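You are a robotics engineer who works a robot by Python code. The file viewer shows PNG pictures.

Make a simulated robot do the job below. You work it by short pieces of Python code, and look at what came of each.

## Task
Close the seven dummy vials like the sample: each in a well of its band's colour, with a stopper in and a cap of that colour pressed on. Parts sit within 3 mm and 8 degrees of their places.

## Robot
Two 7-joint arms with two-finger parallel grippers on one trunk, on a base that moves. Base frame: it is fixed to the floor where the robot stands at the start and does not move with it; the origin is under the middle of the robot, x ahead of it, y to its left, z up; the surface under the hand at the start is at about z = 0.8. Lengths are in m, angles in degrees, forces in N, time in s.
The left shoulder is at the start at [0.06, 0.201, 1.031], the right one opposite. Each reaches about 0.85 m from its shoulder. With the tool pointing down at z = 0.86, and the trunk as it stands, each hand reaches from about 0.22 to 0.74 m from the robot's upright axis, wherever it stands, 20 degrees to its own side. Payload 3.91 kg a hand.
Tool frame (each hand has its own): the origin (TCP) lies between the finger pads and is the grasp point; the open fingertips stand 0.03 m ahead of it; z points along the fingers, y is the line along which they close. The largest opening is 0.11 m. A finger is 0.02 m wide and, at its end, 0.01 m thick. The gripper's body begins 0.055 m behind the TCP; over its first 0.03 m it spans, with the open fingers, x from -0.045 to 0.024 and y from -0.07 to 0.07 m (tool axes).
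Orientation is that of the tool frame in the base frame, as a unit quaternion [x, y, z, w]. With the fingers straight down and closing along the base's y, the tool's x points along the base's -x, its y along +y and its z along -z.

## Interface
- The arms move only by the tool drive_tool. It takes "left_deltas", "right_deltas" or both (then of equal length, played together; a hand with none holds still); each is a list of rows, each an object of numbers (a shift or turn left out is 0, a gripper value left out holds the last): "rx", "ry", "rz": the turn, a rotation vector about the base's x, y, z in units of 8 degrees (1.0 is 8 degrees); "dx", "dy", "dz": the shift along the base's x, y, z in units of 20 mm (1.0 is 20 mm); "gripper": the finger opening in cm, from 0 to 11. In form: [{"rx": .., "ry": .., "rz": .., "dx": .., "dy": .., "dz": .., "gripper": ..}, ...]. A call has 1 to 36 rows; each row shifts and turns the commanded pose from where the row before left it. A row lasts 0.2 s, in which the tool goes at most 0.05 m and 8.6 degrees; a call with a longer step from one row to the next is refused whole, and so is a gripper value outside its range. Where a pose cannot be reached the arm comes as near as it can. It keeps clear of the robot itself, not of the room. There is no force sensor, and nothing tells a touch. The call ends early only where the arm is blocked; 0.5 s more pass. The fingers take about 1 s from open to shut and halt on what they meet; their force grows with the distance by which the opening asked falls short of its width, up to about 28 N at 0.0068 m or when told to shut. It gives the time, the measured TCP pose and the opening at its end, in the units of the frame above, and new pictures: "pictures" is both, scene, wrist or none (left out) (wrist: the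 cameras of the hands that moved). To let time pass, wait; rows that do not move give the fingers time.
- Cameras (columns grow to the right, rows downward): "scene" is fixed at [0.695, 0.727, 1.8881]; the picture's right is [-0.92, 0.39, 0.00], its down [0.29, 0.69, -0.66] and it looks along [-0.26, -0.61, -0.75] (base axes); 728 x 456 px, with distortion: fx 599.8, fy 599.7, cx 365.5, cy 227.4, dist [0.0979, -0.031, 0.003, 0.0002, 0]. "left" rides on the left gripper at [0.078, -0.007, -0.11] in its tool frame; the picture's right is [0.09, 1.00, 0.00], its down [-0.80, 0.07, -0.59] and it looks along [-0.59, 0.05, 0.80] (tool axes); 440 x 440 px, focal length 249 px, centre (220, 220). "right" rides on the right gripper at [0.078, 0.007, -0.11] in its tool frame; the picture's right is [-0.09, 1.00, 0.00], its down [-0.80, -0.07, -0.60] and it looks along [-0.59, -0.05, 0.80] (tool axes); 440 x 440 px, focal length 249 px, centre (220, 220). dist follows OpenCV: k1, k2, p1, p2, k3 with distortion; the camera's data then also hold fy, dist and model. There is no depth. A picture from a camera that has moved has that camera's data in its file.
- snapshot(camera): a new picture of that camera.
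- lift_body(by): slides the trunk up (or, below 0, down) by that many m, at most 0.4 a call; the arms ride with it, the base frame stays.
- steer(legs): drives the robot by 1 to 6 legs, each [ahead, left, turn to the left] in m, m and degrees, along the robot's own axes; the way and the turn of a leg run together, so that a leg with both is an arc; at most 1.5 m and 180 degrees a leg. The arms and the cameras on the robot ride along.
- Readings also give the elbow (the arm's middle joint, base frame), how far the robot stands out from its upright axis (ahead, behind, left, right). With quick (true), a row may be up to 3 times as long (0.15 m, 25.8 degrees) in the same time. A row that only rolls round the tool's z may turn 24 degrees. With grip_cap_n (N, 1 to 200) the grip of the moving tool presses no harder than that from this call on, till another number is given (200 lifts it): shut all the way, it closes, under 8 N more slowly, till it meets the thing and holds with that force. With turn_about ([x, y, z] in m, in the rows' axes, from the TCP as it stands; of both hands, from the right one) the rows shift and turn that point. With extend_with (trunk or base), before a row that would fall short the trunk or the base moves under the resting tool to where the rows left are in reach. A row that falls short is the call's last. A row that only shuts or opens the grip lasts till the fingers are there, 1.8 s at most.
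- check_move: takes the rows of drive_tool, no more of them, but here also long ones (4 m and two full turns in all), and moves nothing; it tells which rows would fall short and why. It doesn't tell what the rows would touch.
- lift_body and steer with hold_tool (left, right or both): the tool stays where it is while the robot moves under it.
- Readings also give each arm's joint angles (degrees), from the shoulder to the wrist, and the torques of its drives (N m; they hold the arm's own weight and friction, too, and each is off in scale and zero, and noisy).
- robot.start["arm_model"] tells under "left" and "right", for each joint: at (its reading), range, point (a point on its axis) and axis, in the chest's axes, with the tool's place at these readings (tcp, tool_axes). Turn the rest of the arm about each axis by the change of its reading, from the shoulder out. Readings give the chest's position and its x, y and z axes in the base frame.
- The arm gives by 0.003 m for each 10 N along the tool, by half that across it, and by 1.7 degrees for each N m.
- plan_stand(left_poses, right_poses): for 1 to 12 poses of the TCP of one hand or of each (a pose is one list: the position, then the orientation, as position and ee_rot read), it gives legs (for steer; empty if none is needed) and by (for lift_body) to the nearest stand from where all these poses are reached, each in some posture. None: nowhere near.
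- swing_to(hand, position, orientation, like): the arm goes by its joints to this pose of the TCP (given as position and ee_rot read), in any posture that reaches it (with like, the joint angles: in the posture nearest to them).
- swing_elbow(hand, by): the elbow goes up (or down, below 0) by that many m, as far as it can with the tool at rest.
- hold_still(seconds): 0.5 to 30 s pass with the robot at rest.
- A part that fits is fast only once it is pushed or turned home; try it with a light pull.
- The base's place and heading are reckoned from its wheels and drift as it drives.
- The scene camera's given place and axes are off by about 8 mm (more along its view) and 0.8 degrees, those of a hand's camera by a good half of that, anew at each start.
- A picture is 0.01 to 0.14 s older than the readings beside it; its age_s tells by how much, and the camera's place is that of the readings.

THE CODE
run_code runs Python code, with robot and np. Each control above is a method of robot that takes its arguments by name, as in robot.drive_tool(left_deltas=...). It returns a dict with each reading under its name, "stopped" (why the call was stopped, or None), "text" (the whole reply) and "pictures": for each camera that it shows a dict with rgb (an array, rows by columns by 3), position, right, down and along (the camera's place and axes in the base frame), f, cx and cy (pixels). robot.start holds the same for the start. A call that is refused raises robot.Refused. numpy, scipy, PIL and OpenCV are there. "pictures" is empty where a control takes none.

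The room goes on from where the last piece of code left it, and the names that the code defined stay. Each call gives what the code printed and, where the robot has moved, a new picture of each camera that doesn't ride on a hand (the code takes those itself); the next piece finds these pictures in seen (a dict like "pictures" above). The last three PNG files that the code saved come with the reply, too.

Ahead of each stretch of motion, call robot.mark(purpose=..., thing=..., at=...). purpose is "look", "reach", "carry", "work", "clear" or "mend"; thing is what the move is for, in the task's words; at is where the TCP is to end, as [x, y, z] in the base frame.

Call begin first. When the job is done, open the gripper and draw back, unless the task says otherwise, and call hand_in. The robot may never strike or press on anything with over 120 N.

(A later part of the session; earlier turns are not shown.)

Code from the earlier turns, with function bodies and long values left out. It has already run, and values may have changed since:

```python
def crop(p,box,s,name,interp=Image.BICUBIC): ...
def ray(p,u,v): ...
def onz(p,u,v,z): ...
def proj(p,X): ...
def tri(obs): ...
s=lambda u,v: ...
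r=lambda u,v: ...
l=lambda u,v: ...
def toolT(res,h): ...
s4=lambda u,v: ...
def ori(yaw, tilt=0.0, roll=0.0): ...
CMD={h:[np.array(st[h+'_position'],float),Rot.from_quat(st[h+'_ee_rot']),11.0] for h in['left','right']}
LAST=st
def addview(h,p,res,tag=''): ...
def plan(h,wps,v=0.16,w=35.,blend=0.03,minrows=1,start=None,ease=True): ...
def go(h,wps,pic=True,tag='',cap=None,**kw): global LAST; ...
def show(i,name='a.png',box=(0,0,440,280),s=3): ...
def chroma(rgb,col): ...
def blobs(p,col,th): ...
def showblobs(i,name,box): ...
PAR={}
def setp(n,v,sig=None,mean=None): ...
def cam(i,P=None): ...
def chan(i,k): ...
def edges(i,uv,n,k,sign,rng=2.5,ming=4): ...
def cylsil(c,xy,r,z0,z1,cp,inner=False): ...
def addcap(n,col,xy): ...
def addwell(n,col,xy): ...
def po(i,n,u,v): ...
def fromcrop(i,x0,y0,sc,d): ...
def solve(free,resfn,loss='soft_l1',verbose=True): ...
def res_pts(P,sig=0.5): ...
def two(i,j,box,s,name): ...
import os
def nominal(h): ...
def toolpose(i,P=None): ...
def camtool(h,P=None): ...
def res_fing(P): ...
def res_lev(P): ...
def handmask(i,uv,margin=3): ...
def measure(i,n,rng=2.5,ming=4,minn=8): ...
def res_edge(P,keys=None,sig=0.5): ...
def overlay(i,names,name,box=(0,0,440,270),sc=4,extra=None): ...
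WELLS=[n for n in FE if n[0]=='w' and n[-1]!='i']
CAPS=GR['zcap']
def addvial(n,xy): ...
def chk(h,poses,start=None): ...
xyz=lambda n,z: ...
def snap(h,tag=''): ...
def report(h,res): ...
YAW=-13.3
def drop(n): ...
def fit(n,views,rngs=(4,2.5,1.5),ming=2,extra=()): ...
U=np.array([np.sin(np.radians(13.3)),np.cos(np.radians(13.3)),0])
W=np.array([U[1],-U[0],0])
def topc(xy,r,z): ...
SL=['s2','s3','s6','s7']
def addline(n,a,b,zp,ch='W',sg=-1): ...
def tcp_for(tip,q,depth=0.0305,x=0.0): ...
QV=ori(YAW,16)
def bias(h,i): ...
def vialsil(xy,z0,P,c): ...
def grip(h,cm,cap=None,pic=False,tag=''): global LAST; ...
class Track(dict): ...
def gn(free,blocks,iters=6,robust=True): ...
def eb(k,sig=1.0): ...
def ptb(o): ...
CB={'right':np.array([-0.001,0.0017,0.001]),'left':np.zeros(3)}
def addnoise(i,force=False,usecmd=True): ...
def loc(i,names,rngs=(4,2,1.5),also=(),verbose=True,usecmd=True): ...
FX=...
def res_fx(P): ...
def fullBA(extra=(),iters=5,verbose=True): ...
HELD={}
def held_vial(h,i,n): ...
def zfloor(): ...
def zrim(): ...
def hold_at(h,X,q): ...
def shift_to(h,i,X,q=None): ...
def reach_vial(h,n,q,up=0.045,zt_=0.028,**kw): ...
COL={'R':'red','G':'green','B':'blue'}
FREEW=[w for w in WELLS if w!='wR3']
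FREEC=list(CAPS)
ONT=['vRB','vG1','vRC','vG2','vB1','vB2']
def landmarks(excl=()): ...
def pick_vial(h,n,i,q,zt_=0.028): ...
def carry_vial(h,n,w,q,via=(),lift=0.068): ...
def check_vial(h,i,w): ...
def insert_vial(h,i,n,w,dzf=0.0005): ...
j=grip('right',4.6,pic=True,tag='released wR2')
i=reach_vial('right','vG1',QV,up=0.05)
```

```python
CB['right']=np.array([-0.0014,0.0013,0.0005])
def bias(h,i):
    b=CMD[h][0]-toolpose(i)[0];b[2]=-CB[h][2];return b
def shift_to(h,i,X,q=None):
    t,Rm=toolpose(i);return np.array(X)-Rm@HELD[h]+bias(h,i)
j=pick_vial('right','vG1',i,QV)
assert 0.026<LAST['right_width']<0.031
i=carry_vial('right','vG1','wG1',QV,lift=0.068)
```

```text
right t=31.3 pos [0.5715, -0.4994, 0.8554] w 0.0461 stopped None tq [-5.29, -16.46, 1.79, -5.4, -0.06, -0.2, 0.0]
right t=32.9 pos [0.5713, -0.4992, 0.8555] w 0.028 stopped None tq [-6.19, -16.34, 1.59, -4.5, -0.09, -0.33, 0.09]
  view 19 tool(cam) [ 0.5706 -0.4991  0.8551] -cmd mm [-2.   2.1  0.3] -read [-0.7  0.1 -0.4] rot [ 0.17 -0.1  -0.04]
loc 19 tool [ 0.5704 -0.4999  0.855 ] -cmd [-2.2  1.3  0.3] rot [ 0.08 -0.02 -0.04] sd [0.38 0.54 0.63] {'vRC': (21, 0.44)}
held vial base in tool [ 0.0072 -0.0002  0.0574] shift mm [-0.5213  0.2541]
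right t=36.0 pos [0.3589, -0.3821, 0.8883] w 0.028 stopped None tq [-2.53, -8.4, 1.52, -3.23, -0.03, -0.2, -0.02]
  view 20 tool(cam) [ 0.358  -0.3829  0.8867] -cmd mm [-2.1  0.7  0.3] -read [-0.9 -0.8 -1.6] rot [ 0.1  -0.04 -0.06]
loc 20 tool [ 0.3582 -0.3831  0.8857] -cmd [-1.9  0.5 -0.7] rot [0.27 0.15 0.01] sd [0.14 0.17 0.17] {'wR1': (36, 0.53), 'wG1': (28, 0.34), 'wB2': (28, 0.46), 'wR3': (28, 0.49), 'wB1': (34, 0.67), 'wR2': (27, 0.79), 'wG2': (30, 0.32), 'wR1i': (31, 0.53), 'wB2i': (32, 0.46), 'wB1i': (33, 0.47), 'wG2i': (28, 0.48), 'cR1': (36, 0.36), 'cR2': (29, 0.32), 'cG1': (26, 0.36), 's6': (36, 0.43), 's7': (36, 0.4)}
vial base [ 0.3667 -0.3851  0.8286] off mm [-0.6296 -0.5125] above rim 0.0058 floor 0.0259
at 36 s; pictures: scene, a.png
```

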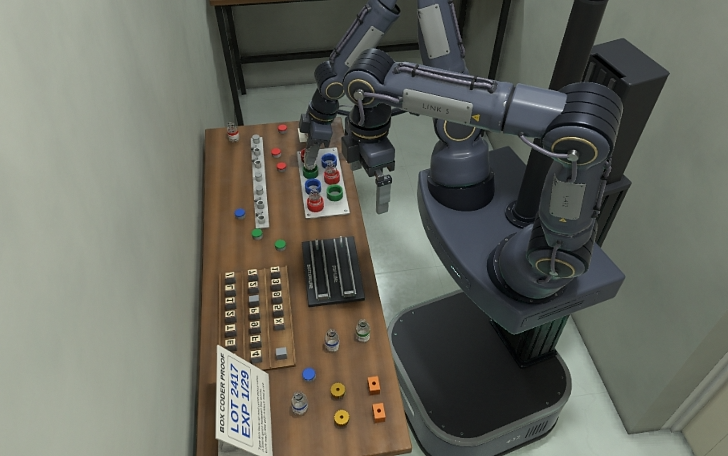

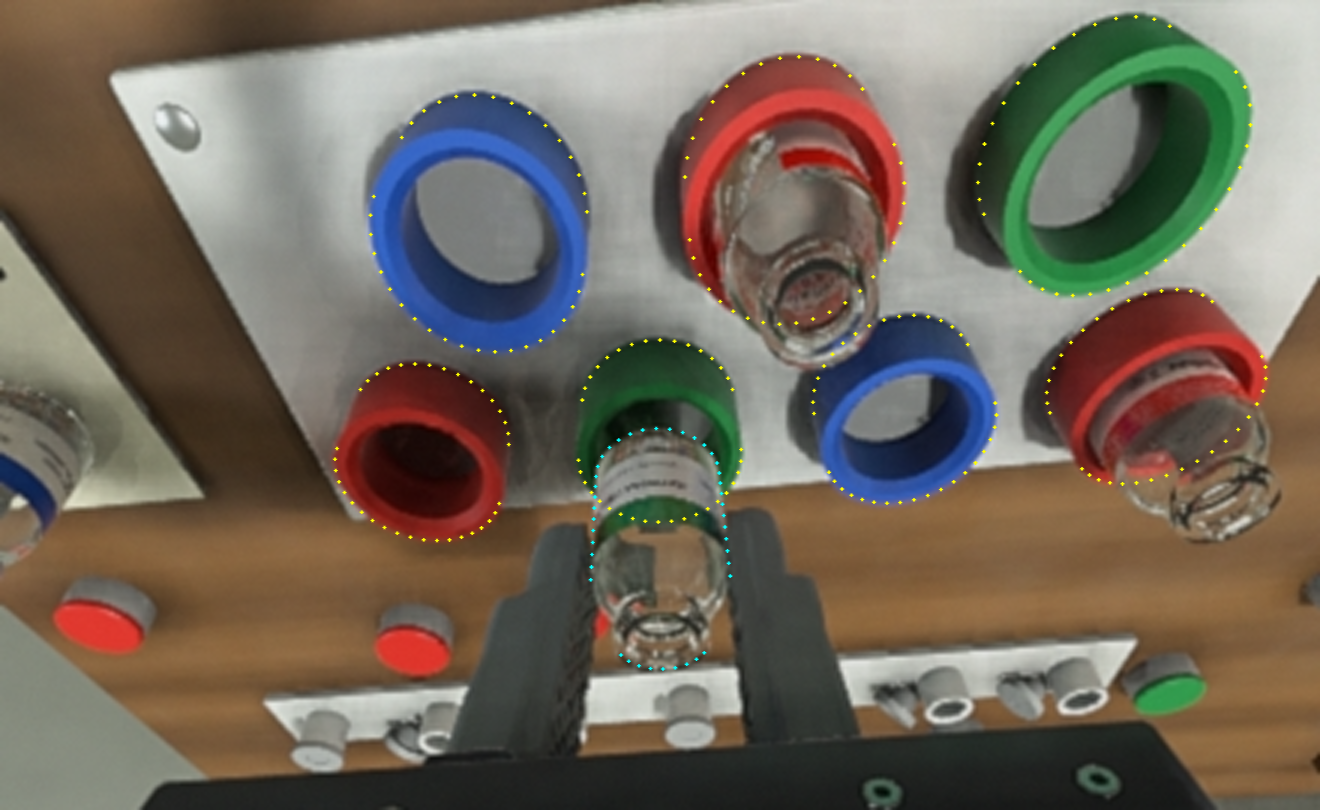

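```python
j=insert_vial('right',i,'vG1','wG1',dzf=0.0002)
two(j-1,j,(180,120,260,240),6,'b.png');os.remove('t.png')
i=reach_vial('right','vRC',QV,up=0.05)
loc(i,landmarks(['vRC']));print(PAR['vRC']);fit('vRC',[i])
overlay(i,['vRC','s3','s6','s2'],'c.png',sc=3);
```

```text
right t=37.5 pos [0.3603, -0.3819, 0.8614] w 0.028 stopped None tq [-2.63, -6.63, 1.09, -2.6, -0.15, -0.4, 0.01]
  view 21 tool(cam) [ 0.3593 -0.3821  0.8614] -cmd mm [-1.4  1.   1.9] -read [-1.  -0.2 -0. ] rot [ 0.16 -0.17 -0.02]
loc 21 tool [ 0.3591 -0.3824  0.8606] -cmd [-1.7  0.7  1.1] rot [ 0.22  0.08 -0.01] sd [0.19 0.16 0.17] {'wR1': (32, 0.51), 'wG1': (16, 0.31), 'wB2': (27, 0.49), 'wR3': (22, 0.61), 'wB1': (36, 0.69), 'wR2': (26, 0.82), 'wG2': (27, 0.4), 'wR1i': (27, 0.32), 'wB2i': (26, 0.45), 'wB1i': (33, 0.4), 'wG2i': (27, 0.43), 'cR1': (36, 0.46), 'cR2': (26, 0.47)}
vial base [ 0.3676 -0.3844  0.8034] off mm [0.269  0.1187] above rim -0.0193 floor 0.0008
right t=38.4 pos [0.3597, -0.3806, 0.8592] w 0.0459 stopped None tq [-2.24, -9.14, 1.44, -2.64, -0.05, -0.33, -0.01]
  view 22 tool(cam) [ 0.3604 -0.3806  0.8596] -cmd mm [-0.3  2.5  0.1] -read [0.7 0.  0.4] rot [ 0.07 -0.1  -0.02]
right t=41.2 pos [0.5067, -0.5973, 0.8937] w 0.0459 stopped None tq [-4.58, -16.88, 1.39, -5.21, -0.06, -0.31, 0.08]
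  view 23 tool(cam) [ 0.5078 -0.5985  0.8926] -cmd mm [-0.7  2.4  1.9] -read [ 1.1 -1.2 -1.1] rot [ 0.14  0.01 -0.03]
loc 23 tool [ 0.5066 -0.5984  0.8922] -cmd [-1.8  2.5  1.5] rot [0.1  0.03 0.03] sd [0.38 0.36 0.56] {'s2': (35, 0.31), 's3': (18, 0.21)}
[ 0.5152 -0.6015]
vRC [ 0.5155 -0.6025] sd [0.0001 0.0001] n [41] rms 0.52
at 41 s; pictures: scene, a.png, b.png, c.png
```

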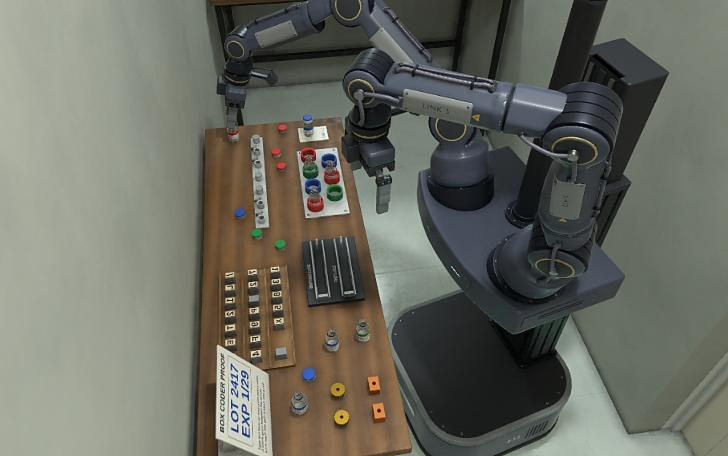

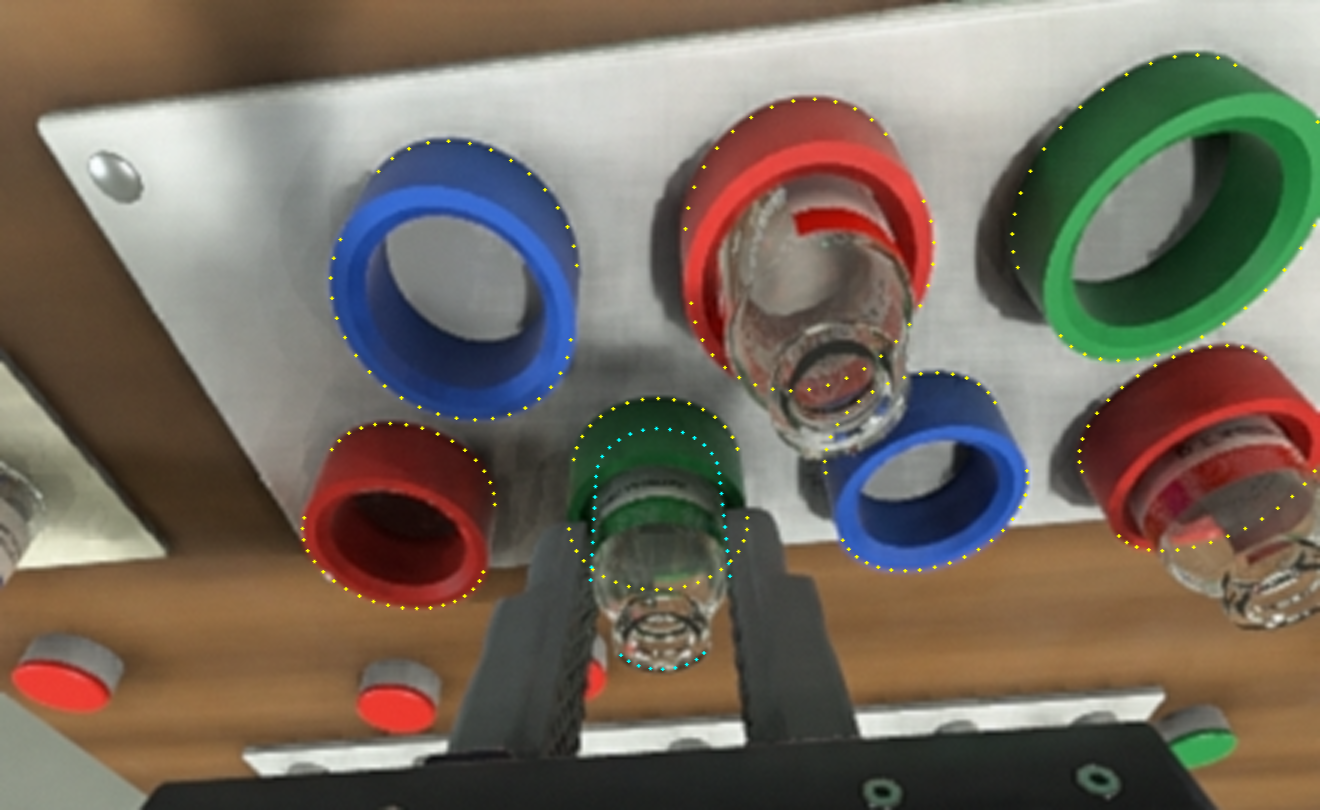

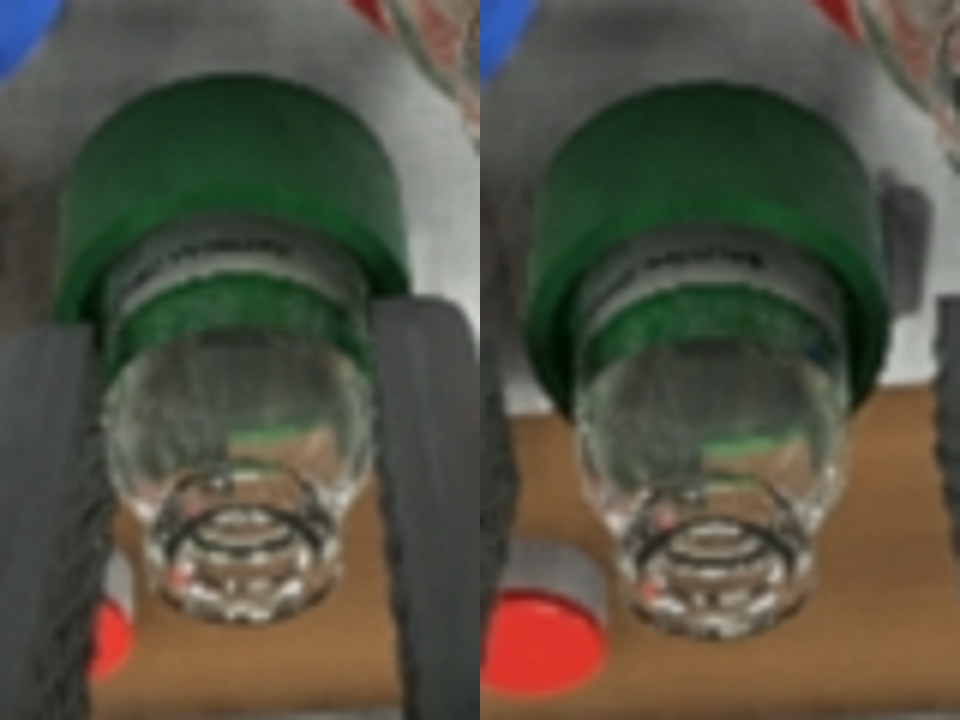

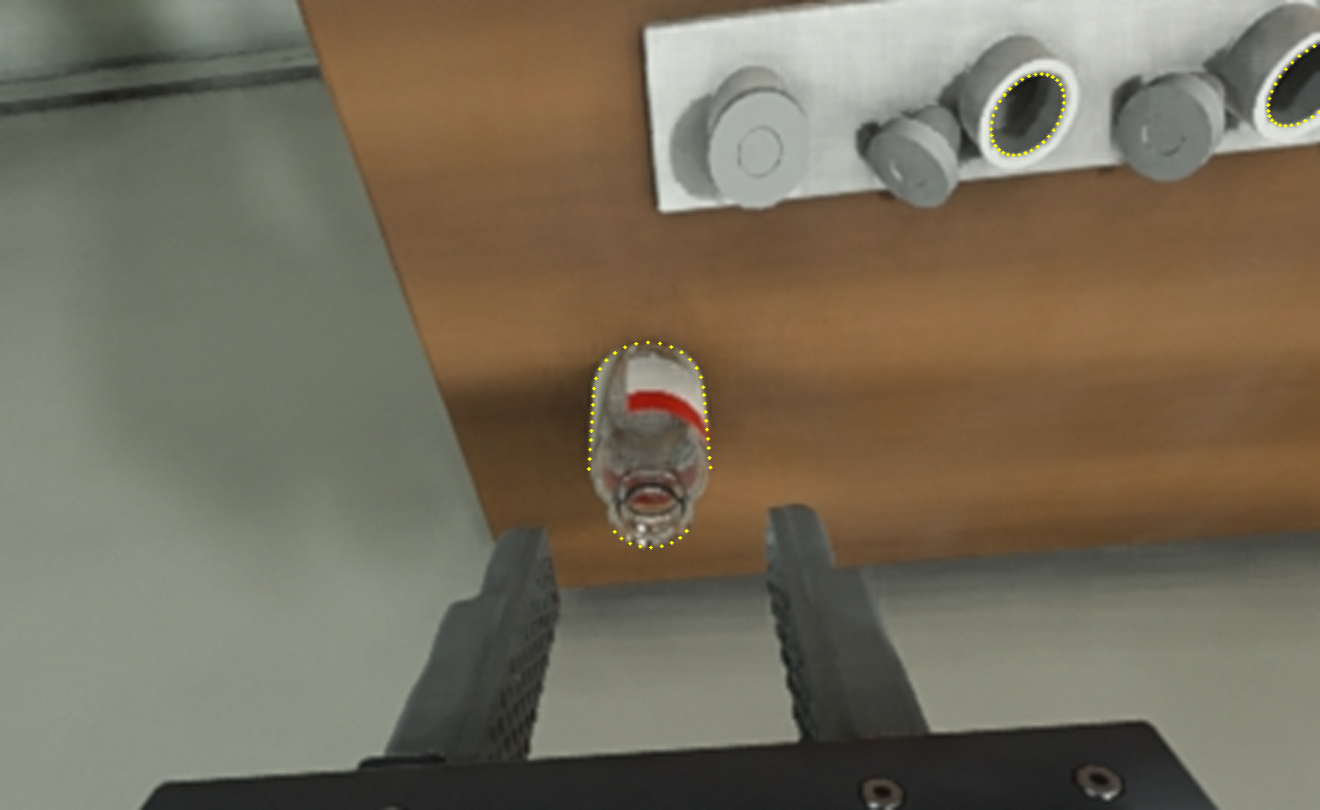

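```python
j=pick_vial('right','vRC',i,QV)
assert 0.026<LAST['right_width']<0.031
i=carry_vial('right','vRC','wR1',QV,lift=0.06)
```

```text
right t=42.5 pos [0.5087, -0.6001, 0.8558] w 0.0459 stopped None tq [-4.91, -17.44, 1.42, -5.0, -0.07, -0.32, 0.07]
right t=43.9 pos [0.5093, -0.5996, 0.8564] w 0.0281 stopped None tq [-3.92, -16.59, 1.51, -5.41, 0.0, -0.12, -0.01]
  view 24 tool(cam) [ 0.5086 -0.6019  0.8548] -cmd mm [-0.5  1.2  0.1] -read [-0.7 -2.3 -1.6] rot [ 0.25 -0.3  -0.04]
loc 24 tool [ 0.5084 -0.6017  0.8546] -cmd [-0.8  1.5 -0.1] rot [ 0.11 -0.14 -0.02] sd [0.4  0.37 0.62] {'s2': (36, 0.22)}
held vial base in tool [ 0.0092 -0.0002  0.0563] shift mm [-0.5295 -0.7871]
right t=46.6 pos [0.3464, -0.4409, 0.8869] w 0.0281 stopped None tq [-2.8, -9.85, 1.04, -3.58, -0.17, -0.33, 0.08]
  view 25 tool(cam) [ 0.3457 -0.4425  0.8864] -cmd mm [-2.5  0.4  0.4] -read [-0.7 -1.6 -0.5] rot [ 0.25 -0.14 -0.1 ]
loc 25 tool [ 0.3464 -0.4427  0.8857] -cmd [-1.9  0.2 -0.3] rot [ 0.31 -0.13 -0.08] sd [0.14 0.2  0.18] {'wR1': (30, 0.6), 'wG1': (30, 0.43), 'wB2': (23, 0.46), 'wB1': (36, 0.69), 'wR2': (23, 0.78), 'wB2i': (29, 0.51), 'wB1i': (34, 0.55), 'cR1': (36, 0.16), 'cR2': (8, 1.0), 'cG1': (10, 0.32), 's2': (14, 0.38), 's3': (31, 0.38), 's6': (36, 0.4), 's7': (36, 0.46), 'smp': (36, 0.66)}
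vial base [ 0.3529 -0.4442  0.829 ] off mm [-0.3375 -0.8037] above rim 0.0062 floor 0.0263
at 47 s; pictures: scene, a.png
```

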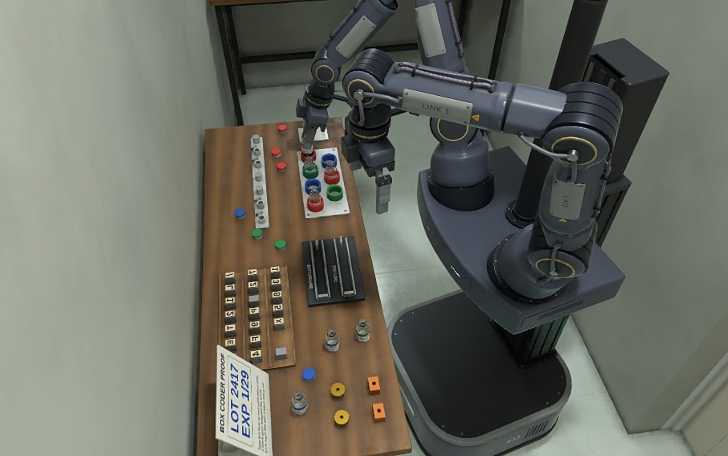

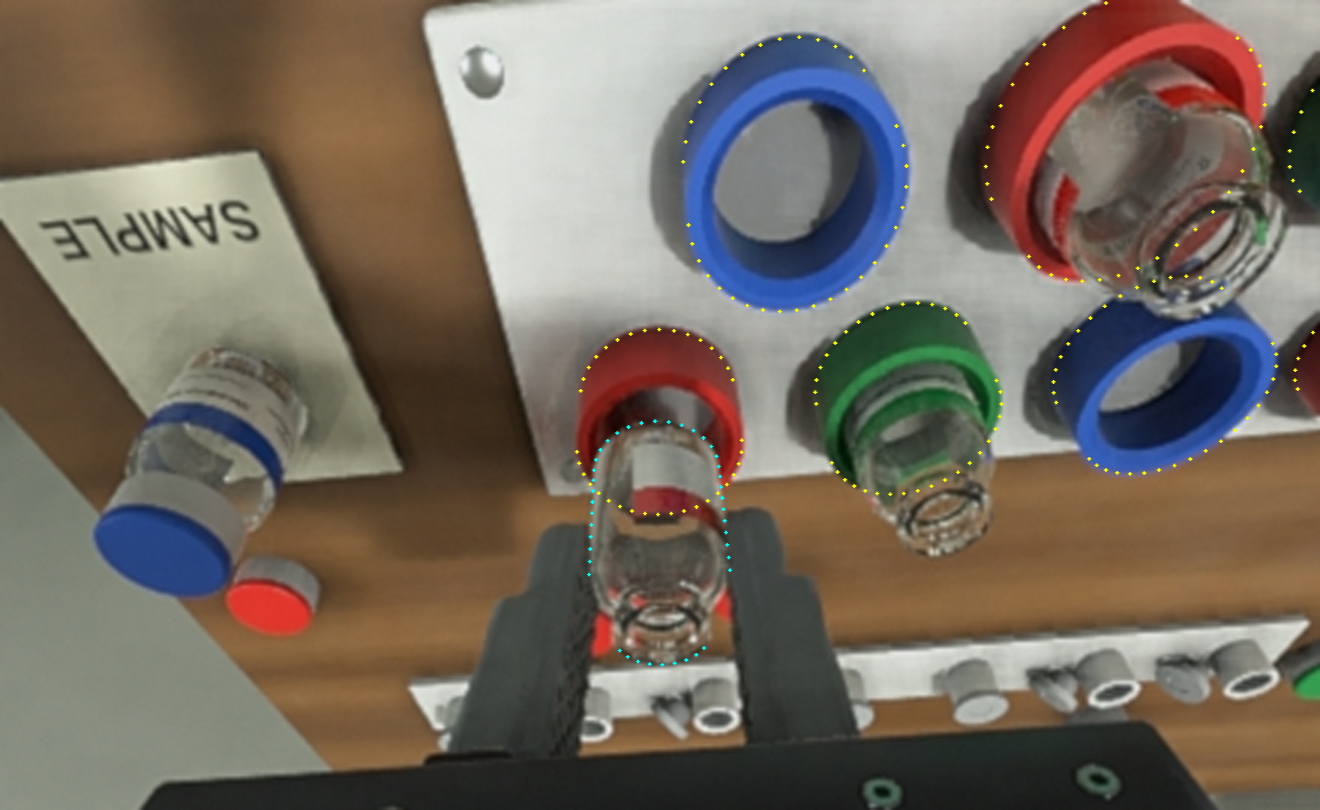

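```python
j=insert_vial('right',i,'vRC','wR1',dzf=0.0002)
PAR['s1']=PAR['s2']-0.2*(PAR['s7']-PAR['s2']);PAR['s4']=PAR['s2']+0.4*(PAR['s7']-PAR['s2']);PAR['s5']=PAR['s2']+0.6*(PAR['s7']-PAR['s2'])
Q0=ori(YAW)
p0=CMD['right'][0];tg=xyz('s1',0.885)
robot.mark(purpose='reach',thing='stopper',at=list(tg))
i=go('right',[(p0+[0,0,.05],),(np.r_[tg[:2],p0[2]+.05],Q0,3.2),(tg,)],v=[.1,.18,.08],blend=.02,tag='hover s1')
loc(i,landmarks())
overlay(i,['s1','s2','s3','cR1','cR2'],'c.png',sc=4)
for v_,w_,y0,y1 in(('vG2','wG2',-14,-55),('vB1','wB1',-14,-62),('vB2','wB2',-14,-55)):
    qa,qb=ori(y0,16),ori(y1,16);ga=tcp_for(xyz(v_,.826),qa);gb=tcp_for(xyz(w_,.831),qb)
    print(v_,chk('left',[(ga+[0,0,.07],qa),(ga,qa),(ga+[0,0,.07],qa),(gb+[0,0,.065],qb),(gb,qb)]))
```

```text
right t=48.2 pos [0.3467, -0.441, 0.8634] w 0.0281 stopped None tq [-2.46, -7.91, 0.99, -2.35, -0.08, -0.29, 0.04]
  view 26 tool(cam) [ 0.3472 -0.4406  0.86  ] -cmd mm [-1.3  1.6  1. ] -read [ 0.5  0.4 -3.4] rot [ 0.2  -0.25 -0.08]
loc 26 tool [ 0.3463 -0.442   0.8607] -cmd [-2.3  0.1  1.7] rot [ 0.32 -0.19 -0.07] sd [0.18 0.2  0.19] {'wR1': (16, 0.63), 'wG1': (29, 0.51), 'wB2': (26, 0.72), 'wB1': (36, 0.73), 'wR2': (20, 0.88), 'wB2i': (25, 0.68), 'wB1i': (34, 0.5), 'cR1': (36, 0.31), 'cR2': (10, 0.18), 'smp': (36, 0.84)}
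vial base [ 0.3529 -0.4435  0.804 ] off mm [-0.3474 -0.0833] above rim -0.0187 floor 0.0014
right t=49.1 pos [0.3476, -0.4406, 0.8611] w 0.0455 stopped None tq [-2.01, -10.42, 1.44, -3.3, 0.01, -0.21, 0.0]
  view 27 tool(cam) [ 0.3462 -0.4404  0.8597] -cmd mm [-2.4  1.7  0.6] -read [-1.4  0.2 -1.4] rot [ 0.1  -0.09 -0.12]
right t=51.6 pos [0.4605, -0.5583, 0.8843] w 0.0319 stopped None tq [-4.67, -16.59, 1.11, -4.95, -0.19, -0.02, 0.06]
  view 28 tool(cam) [ 0.4605 -0.5602  0.8852] -cmd mm [-2.1  2.   0.2] -read [-0.  -1.9  0.9] rot [ 0.12 -0.09 -0.04]
loc 28 tool [ 0.4613 -0.5602  0.8851] -cmd [-1.3  2.   0.1] rot [ 0.06 -0.08 -0.03] sd [0.32 0.32 0.21] {'cR1': (36, 0.18), 'cR2': (36, 0.16), 'cR3': (36, 0.15), 's2': (36, 0.29), 's3': (36, 0.2)}
vG2 every row is in reach
vB1 every row is in reach
vB2 every row is in reach
at 52 s; pictures: scene, a.png, c.png
```

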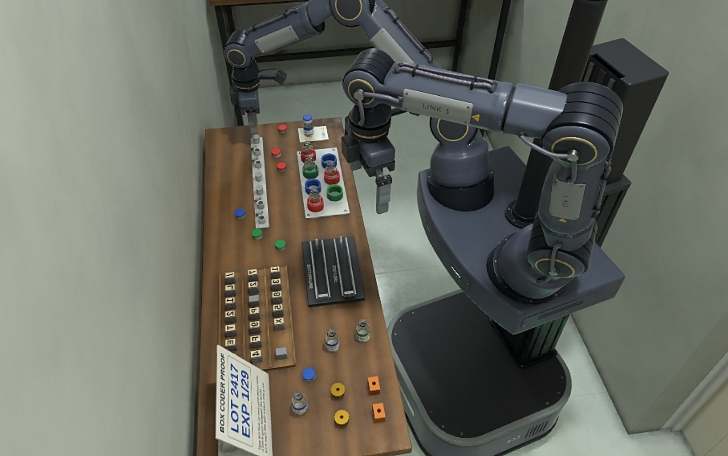

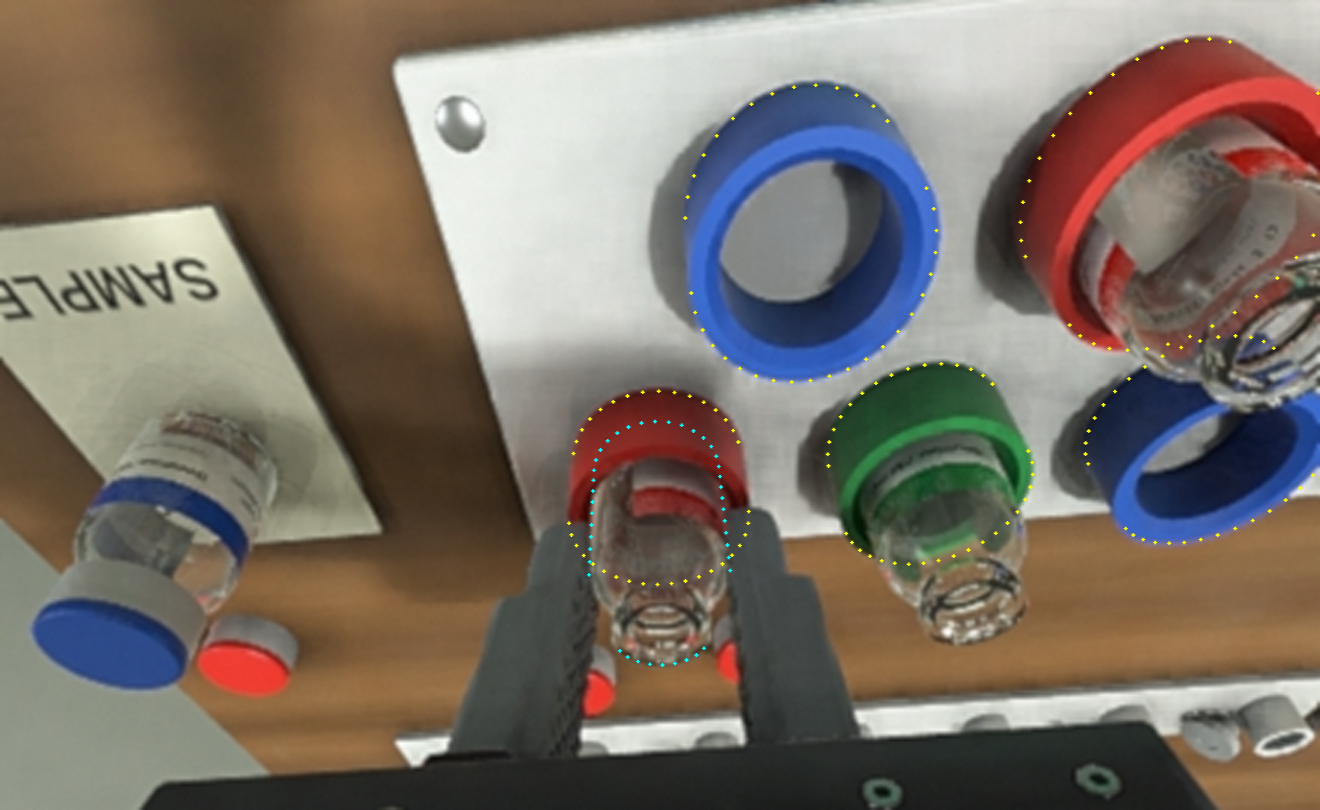

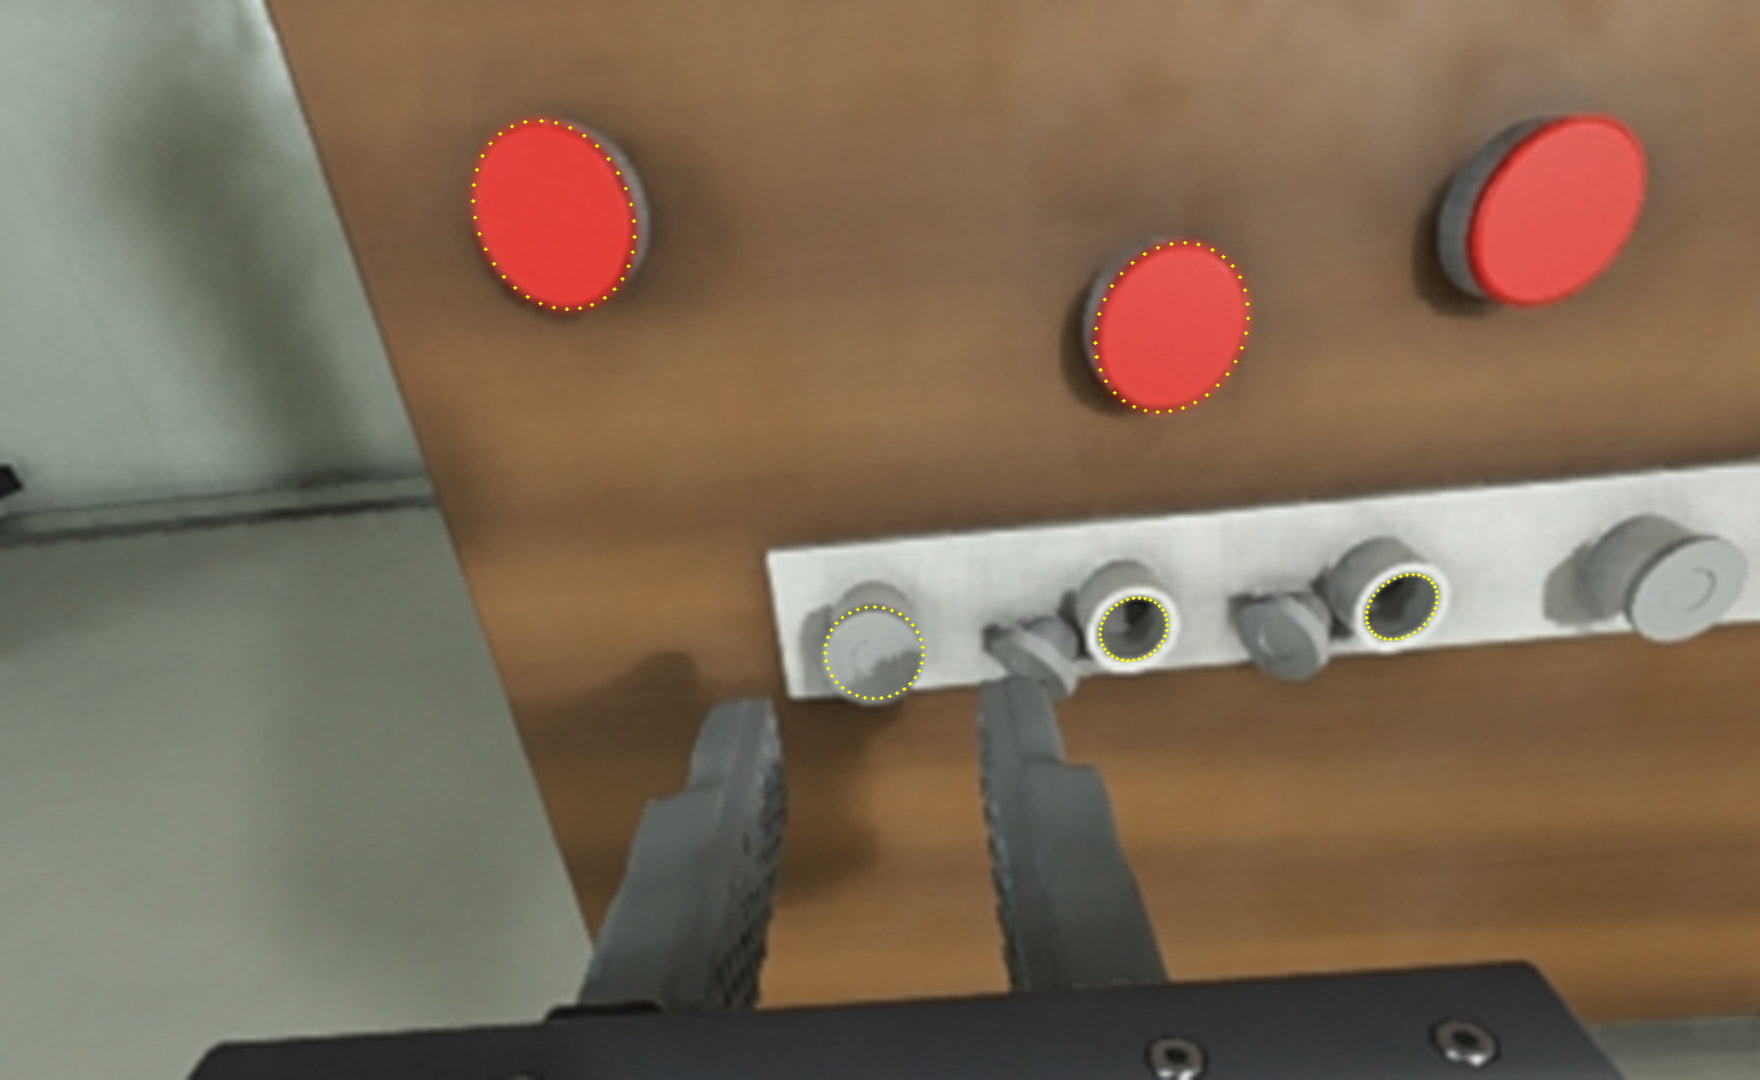

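```python
sd=fullBA(verbose=False)
cs=cam(0);b1=onz(cs,269,374,0.80);print('sign foot',b1,b1@U,b1@W, onz(cam(1),256,223,0.80))
o,d=ray(cs,217.3,345);T1=o+d*((b1-o)@U)/(d@U);print('sign top',T1,T1@W);T2=onz(cs,216,438,T1[2]);print(T2,T2@U,T2@W)
for n in('vB1','vB2','vG2','cB2'): print(n,PAR[n],xyz(n,0)@U,xyz(n,0)@W)
QL=ori(-14,16)
g=tcp_for(xyz('vB1',PAR['zt'][0]+.028),QL)
robot.mark(purpose='reach',thing='blue vial',at=list(g))
i=go('left',[((0.44,0.085,0.985),ori(-9,10),4.6)],v=.18,tag='way')
loc(i,landmarks(),usecmd=False)
overlay(i,['vB1','vB2','vG2','cB2','cG2'],'a.png',box=(0,0,440,290));
```

```text
sign foot [0.6339 0.128  0.8   ] 0.2704277962303466 0.587395133065532 [0.6355 0.1296 0.8   ]
sign top [0.7094 0.1102 0.9314] 0.6650239895759021
[0.7495 0.2756 0.9314] 0.4406026098255099 0.6659798674939614
vB1 [0.497  0.1181] 0.22921425724203776 0.45646478041615757
vB2 [0.5986 0.2166] 0.34846122057078793 0.5327725327292298
vG2 [0.4304 0.1208] 0.21659025538319343 0.39105232240636345
cB2 [0.5625 0.1629] 0.28793979773916234 0.509938101315411
left t=54.3 pos [0.44, 0.0871, 0.9851] w 0.0457 stopped None tq [-3.96, -8.69, 2.38, -6.08, 0.0, -0.19, 0.0]
  view 29 tool(cam) [0.4377 0.0862 0.9844] -cmd mm [-2.3  1.2 -0.6] -read [-2.3 -0.9 -0.7] rot [0.   0.17 0.04]
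loc 29 tool [0.4404 0.0863 0.984 ] -cmd [ 0.4  1.3 -1. ] rot [-0.05  0.15 -0.02] sd [0.39 0.39 0.41] {'cB2': (27, 0.16), 'cG1': (14, 0.4), 'cG2': (36, 0.26), 'vG2': (29, 0.8), 'vB1': (38, 0.61), 'vB2': (36, 1.06)}
at 54 s; pictures: scene, a.png
```

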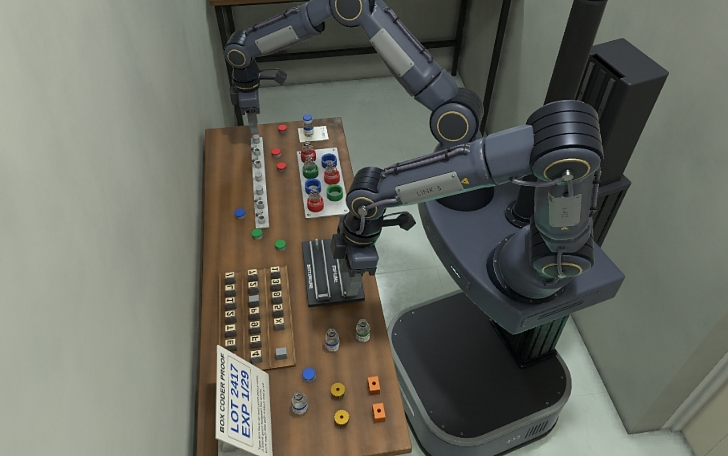

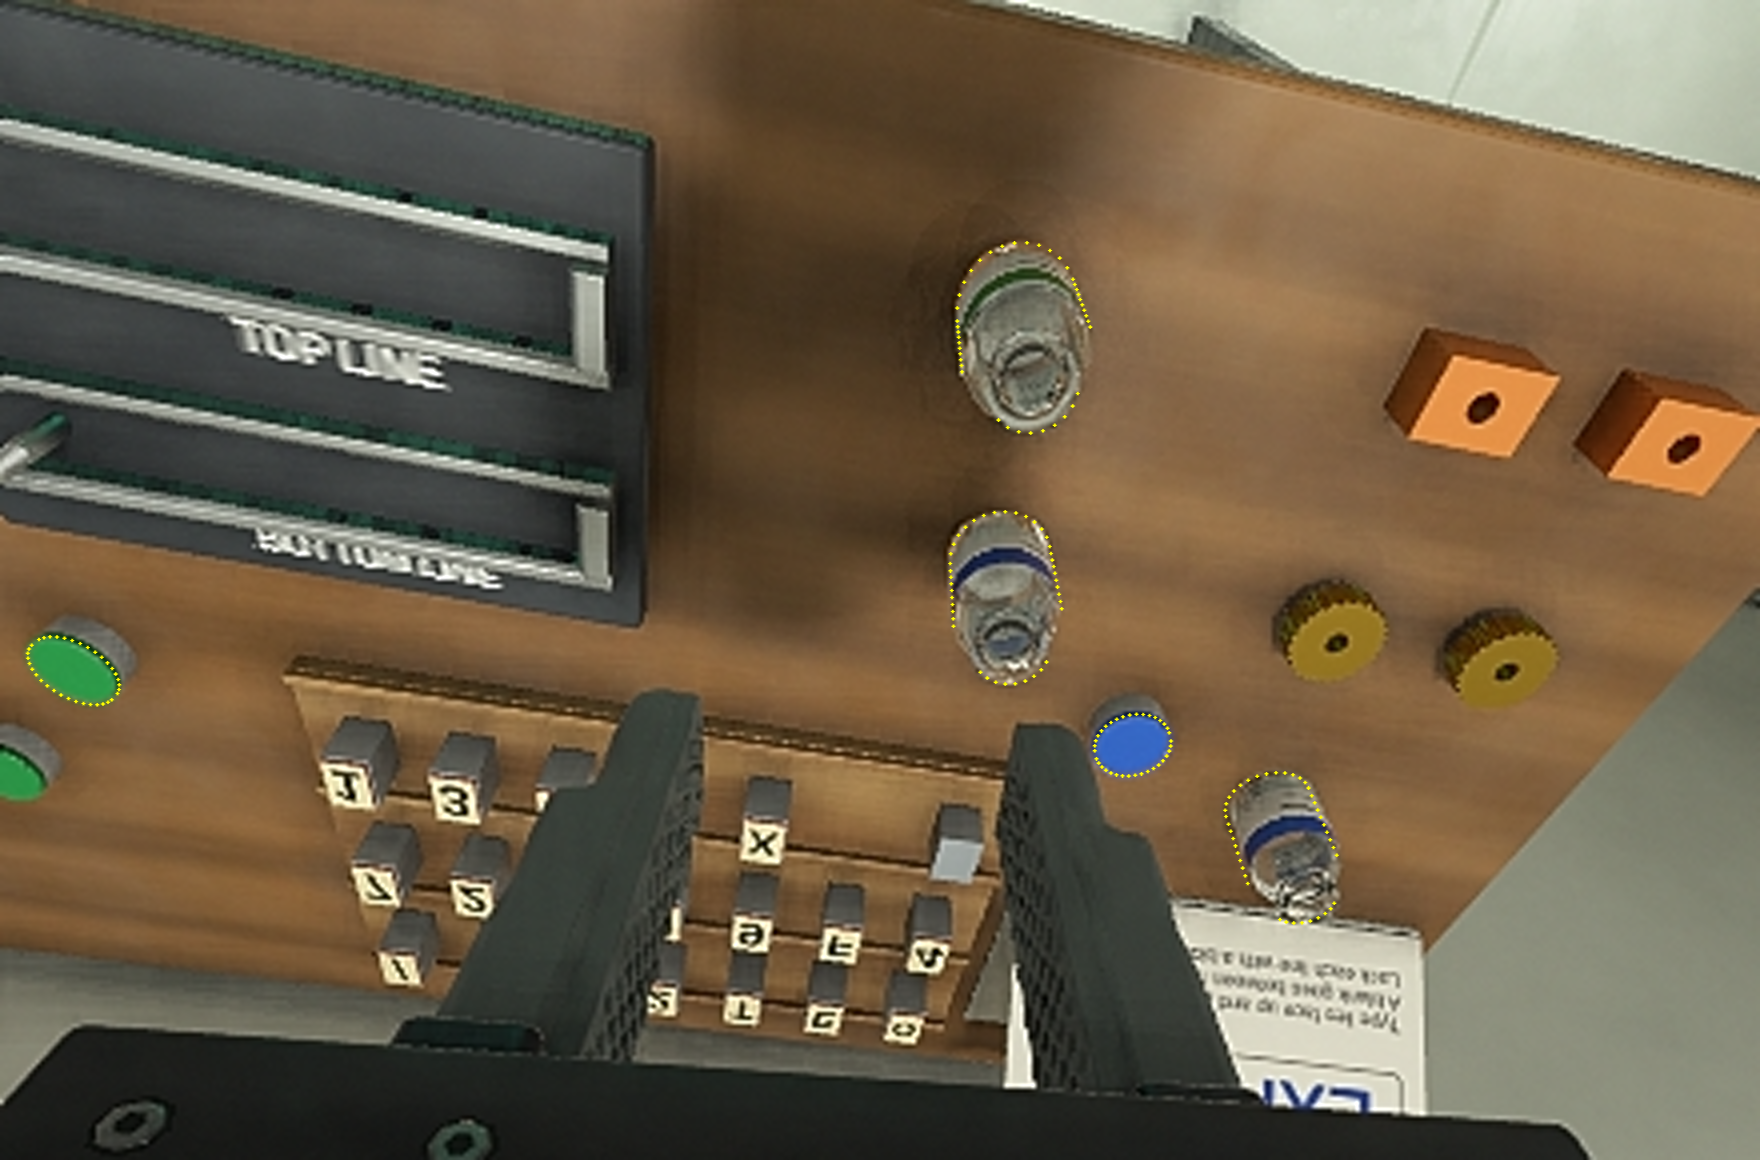

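```python
fromcrop(29,0,0,4,dict(o1=(1482,408),o2=(1684,449),y2=(1506,672)))
FX+=[('left',.0457,1,-1,701/4,696/4),('left',.0457,-1,-1,701/4,797/4),('left',.0457,1,1,1015/4,725/4),('left',.0457,-1,1,997/4,822/4)]
sd=fullBA(verbose=False);print(PAR['m_left'],np.round(res_fx(PAR),1))
CB['left']=np.array([-0.0003,0.0012,-0.0003])
g=tcp_for(xyz('vB1',PAR['zt'][0]+.028),QL)
i=go('left',[(g+[0,0,.036]-CB['left'],QL)],v=.11,tag='hover vB1')
loc(i,landmarks(['vB1']));print(PAR['vB1']);fit('vB1',[i])
overlay(i,['vB1','vB2','vG2','cB2','cG2'],'a.png',box=(0,0,440,290));
```

```text
[ 0.0041 -0.0023  0.0055  0.0011 -0.0006 -0.0067] [ 0.3  0.   0.3 -0.2 -1.3  1.8  0.6  0.4  1.2  0.5  1.7  1.  -0.7 -0.4 -1.1  0.4]
left t=56.2 pos [0.4873, 0.1188, 0.8903] w 0.0457 stopped None tq [-4.35, -10.6, 2.1, -5.31, -0.04, -0.37, -0.05]
  view 30 tool(cam) [0.4878 0.1196 0.8918] -cmd mm [-0.9  0.5 -0.2] -read [0.5 0.8 1.5] rot [-0.1  -0.07  0.22]
loc 30 tool [0.4875 0.1196 0.8903] -cmd [-1.2  0.5 -1.7] rot [ 0.02 -0.06 -0.05] sd [0.24 0.29 0.38] {'cB2': (14, 0.44), 'vG2': (32, 0.73), 'vB2': (40, 0.54)}
[0.4966 0.1182]
vB1 [0.4972 0.1174] sd [0.0001 0.0001] n [39] rms 0.51
at 56 s; pictures: scene, a.png
```

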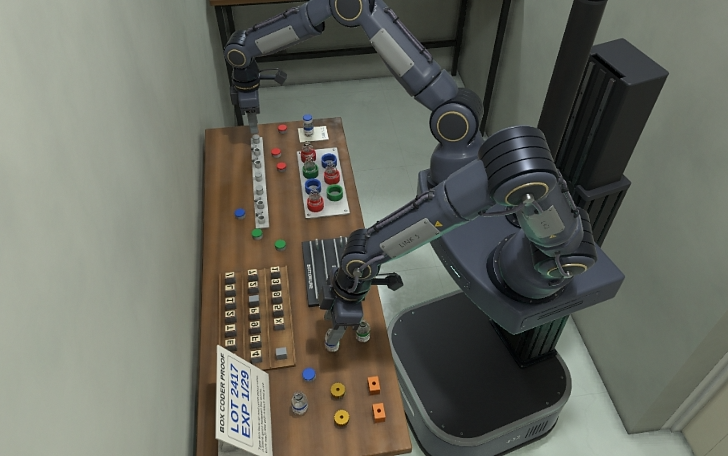

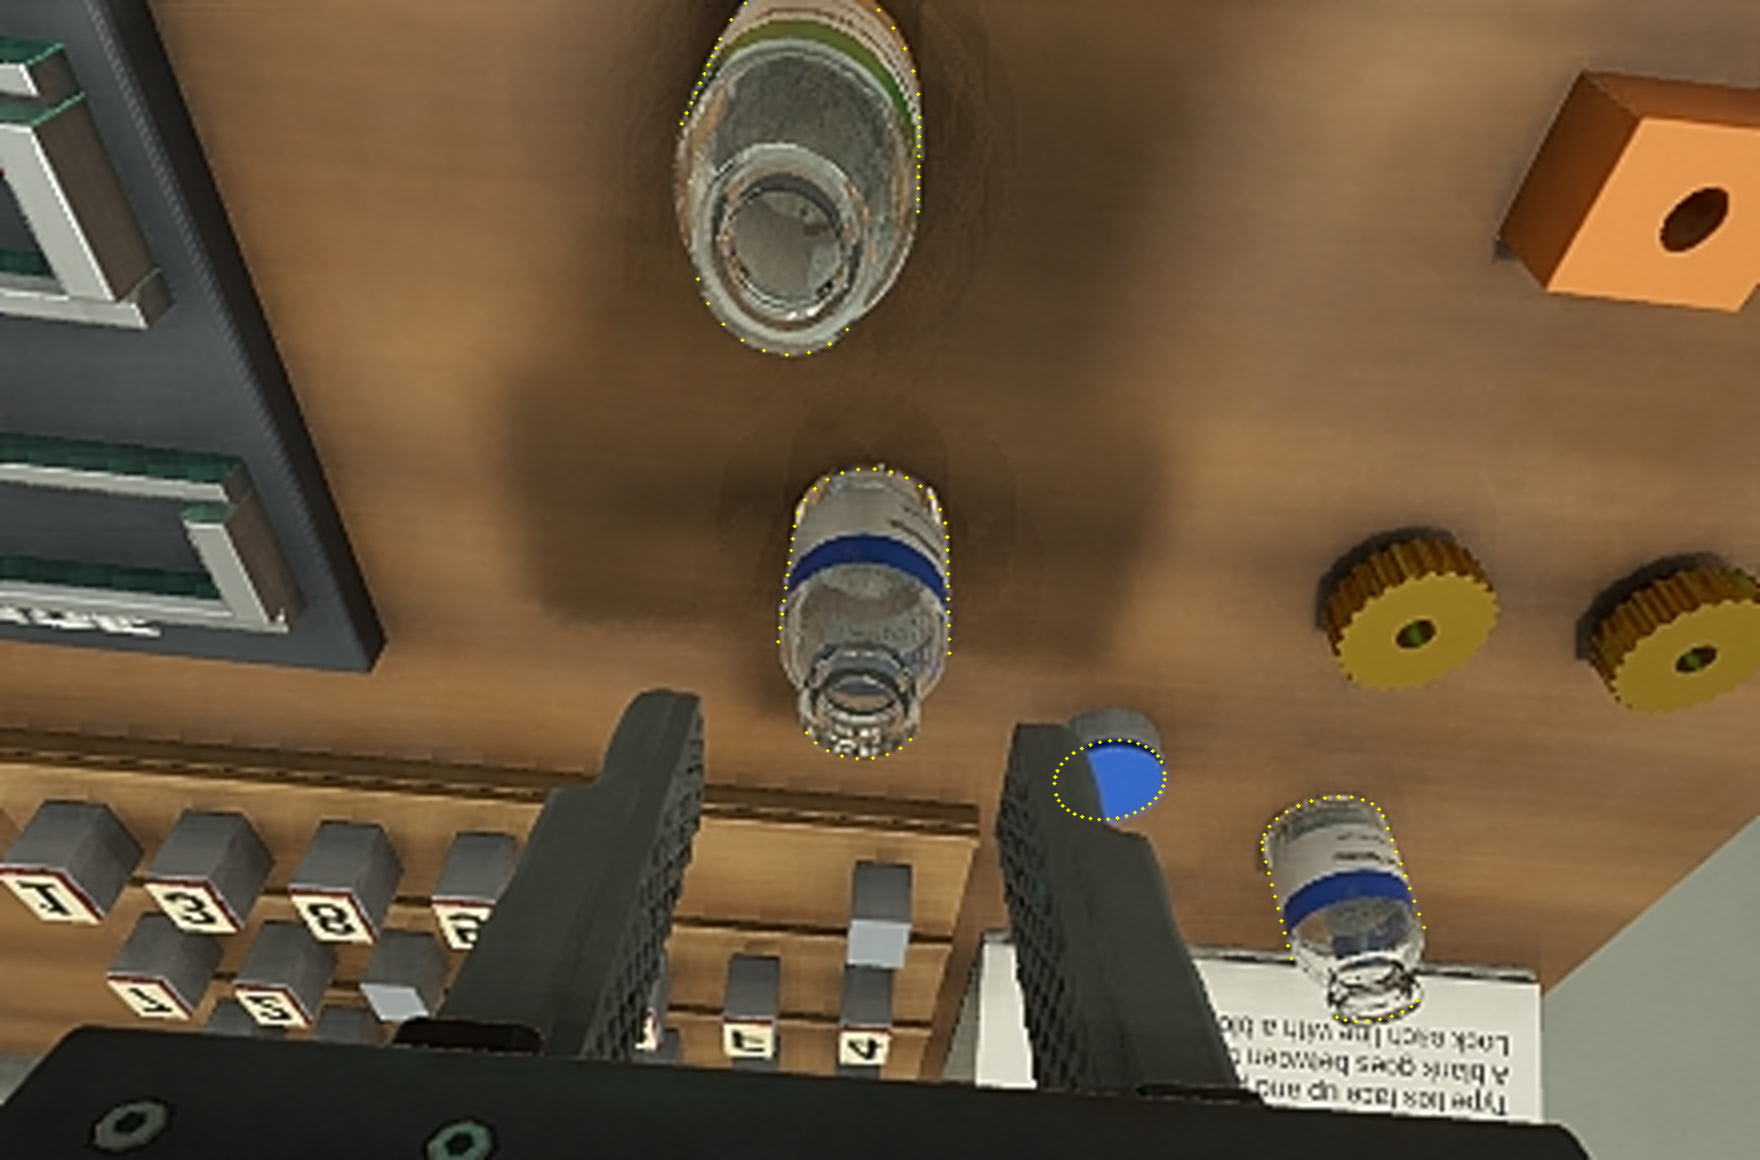

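```python
fromcrop(30,0,0,4,dict(o1=(1695,219),y2=(1696,658)))
sd=fullBA(verbose=False);print(PAR['m_left'],PAR['zt'])
def go(h,wps,pic=True,tag='',cap=None,**kw):
    global LAST
    rows,end=plan(h,wps,**kw)
    args={h+'_deltas':rows}
    tx=robot.check_move(**args)['text']
    if 'every row is in reach' not in tx: raise RuntimeError(tx)
    if cap: args['grip_cap_n']=cap
    res=robot.drive_tool(**args);CMD[h]=end;LAST=res;report(h,res)
    if res['stopped']: print(res['text'])
    if pic: return snap(h,tag)
j=pick_vial('left','vB1',i,QL)
assert 0.026<LAST['left_width']<0.031
overlay(j,['vB1','vB2','vG2','cB2'],'b.png',box=(100,0,400,290),sc=3,extra=[vialsil(PAR['hv'],PAR['zt'][0],PAR,cam(j))[0]]);
i=carry_vial('left','vB1','wB1',ori(-62,16),lift=0.078)
```

```text
[ 0.004  -0.0024  0.0055  0.0005 -0.0005 -0.0055] [0.7984]
left t=57.6 pos [0.4882, 0.1197, 0.8554] w 0.0457 stopped None tq [-6.03, -11.79, 1.59, -4.31, -0.14, -0.39, 0.08]
left t=59.0 pos [0.4896, 0.1198, 0.8559] w 0.0281 stopped None tq [-5.54, -10.41, 1.8, -4.51, -0.01, -0.24, 0.08]
  view 31 tool(cam) [0.4893 0.1208 0.8567] -cmd mm [-0.4  1.5  0.7] -read [-0.3  1.   0.8] rot [0.27 0.19 0.12]
loc 31 tool [0.4889 0.1209 0.8556] -cmd [-0.8  1.6 -0.5] rot [0.19 0.08 0.07] sd [0.2  0.24 0.31] {'cB2': (13, 0.15), 'vG2': (31, 0.65), 'vB2': (32, 0.39)}
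held vial base in tool [ 0.0068 -0.      0.0574] shift mm [0.9586 1.0177]
left t=63.7 pos [0.3058, -0.394, 0.8863] w 0.0279 stopped None tq [-3.27, -18.81, 2.3, -6.82, -0.14, -0.38, 0.04]
  view 32 tool(cam) [ 0.3063 -0.3934  0.8883] -cmd mm [0.7 0.8 0.8] -read [0.5 0.6 2. ] rot [-0.21 -0.03  0.  ]
loc 32 tool [ 0.3057 -0.3937  0.8859] -cmd [ 0.1  0.5 -1.6] rot [-0.16  0.01  0.02] sd [0.23 0.25 0.28] {'wG1': (25, 0.54), 'wB2': (26, 0.31), 'wB1': (29, 0.43), 'wR2': (27, 0.28), 'wG2': (9, 0.52), 'wB2i': (31, 0.25), 'wG2i': (15, 0.38), 'cR3': (25, 0.42), 's3': (36, 0.22)}
vial base [ 0.31   -0.4021  0.8289] off mm [ 0.4412 -0.8306] above rim 0.0057 floor 0.0253
at 64 s; pictures: scene, b.png, a.png
```

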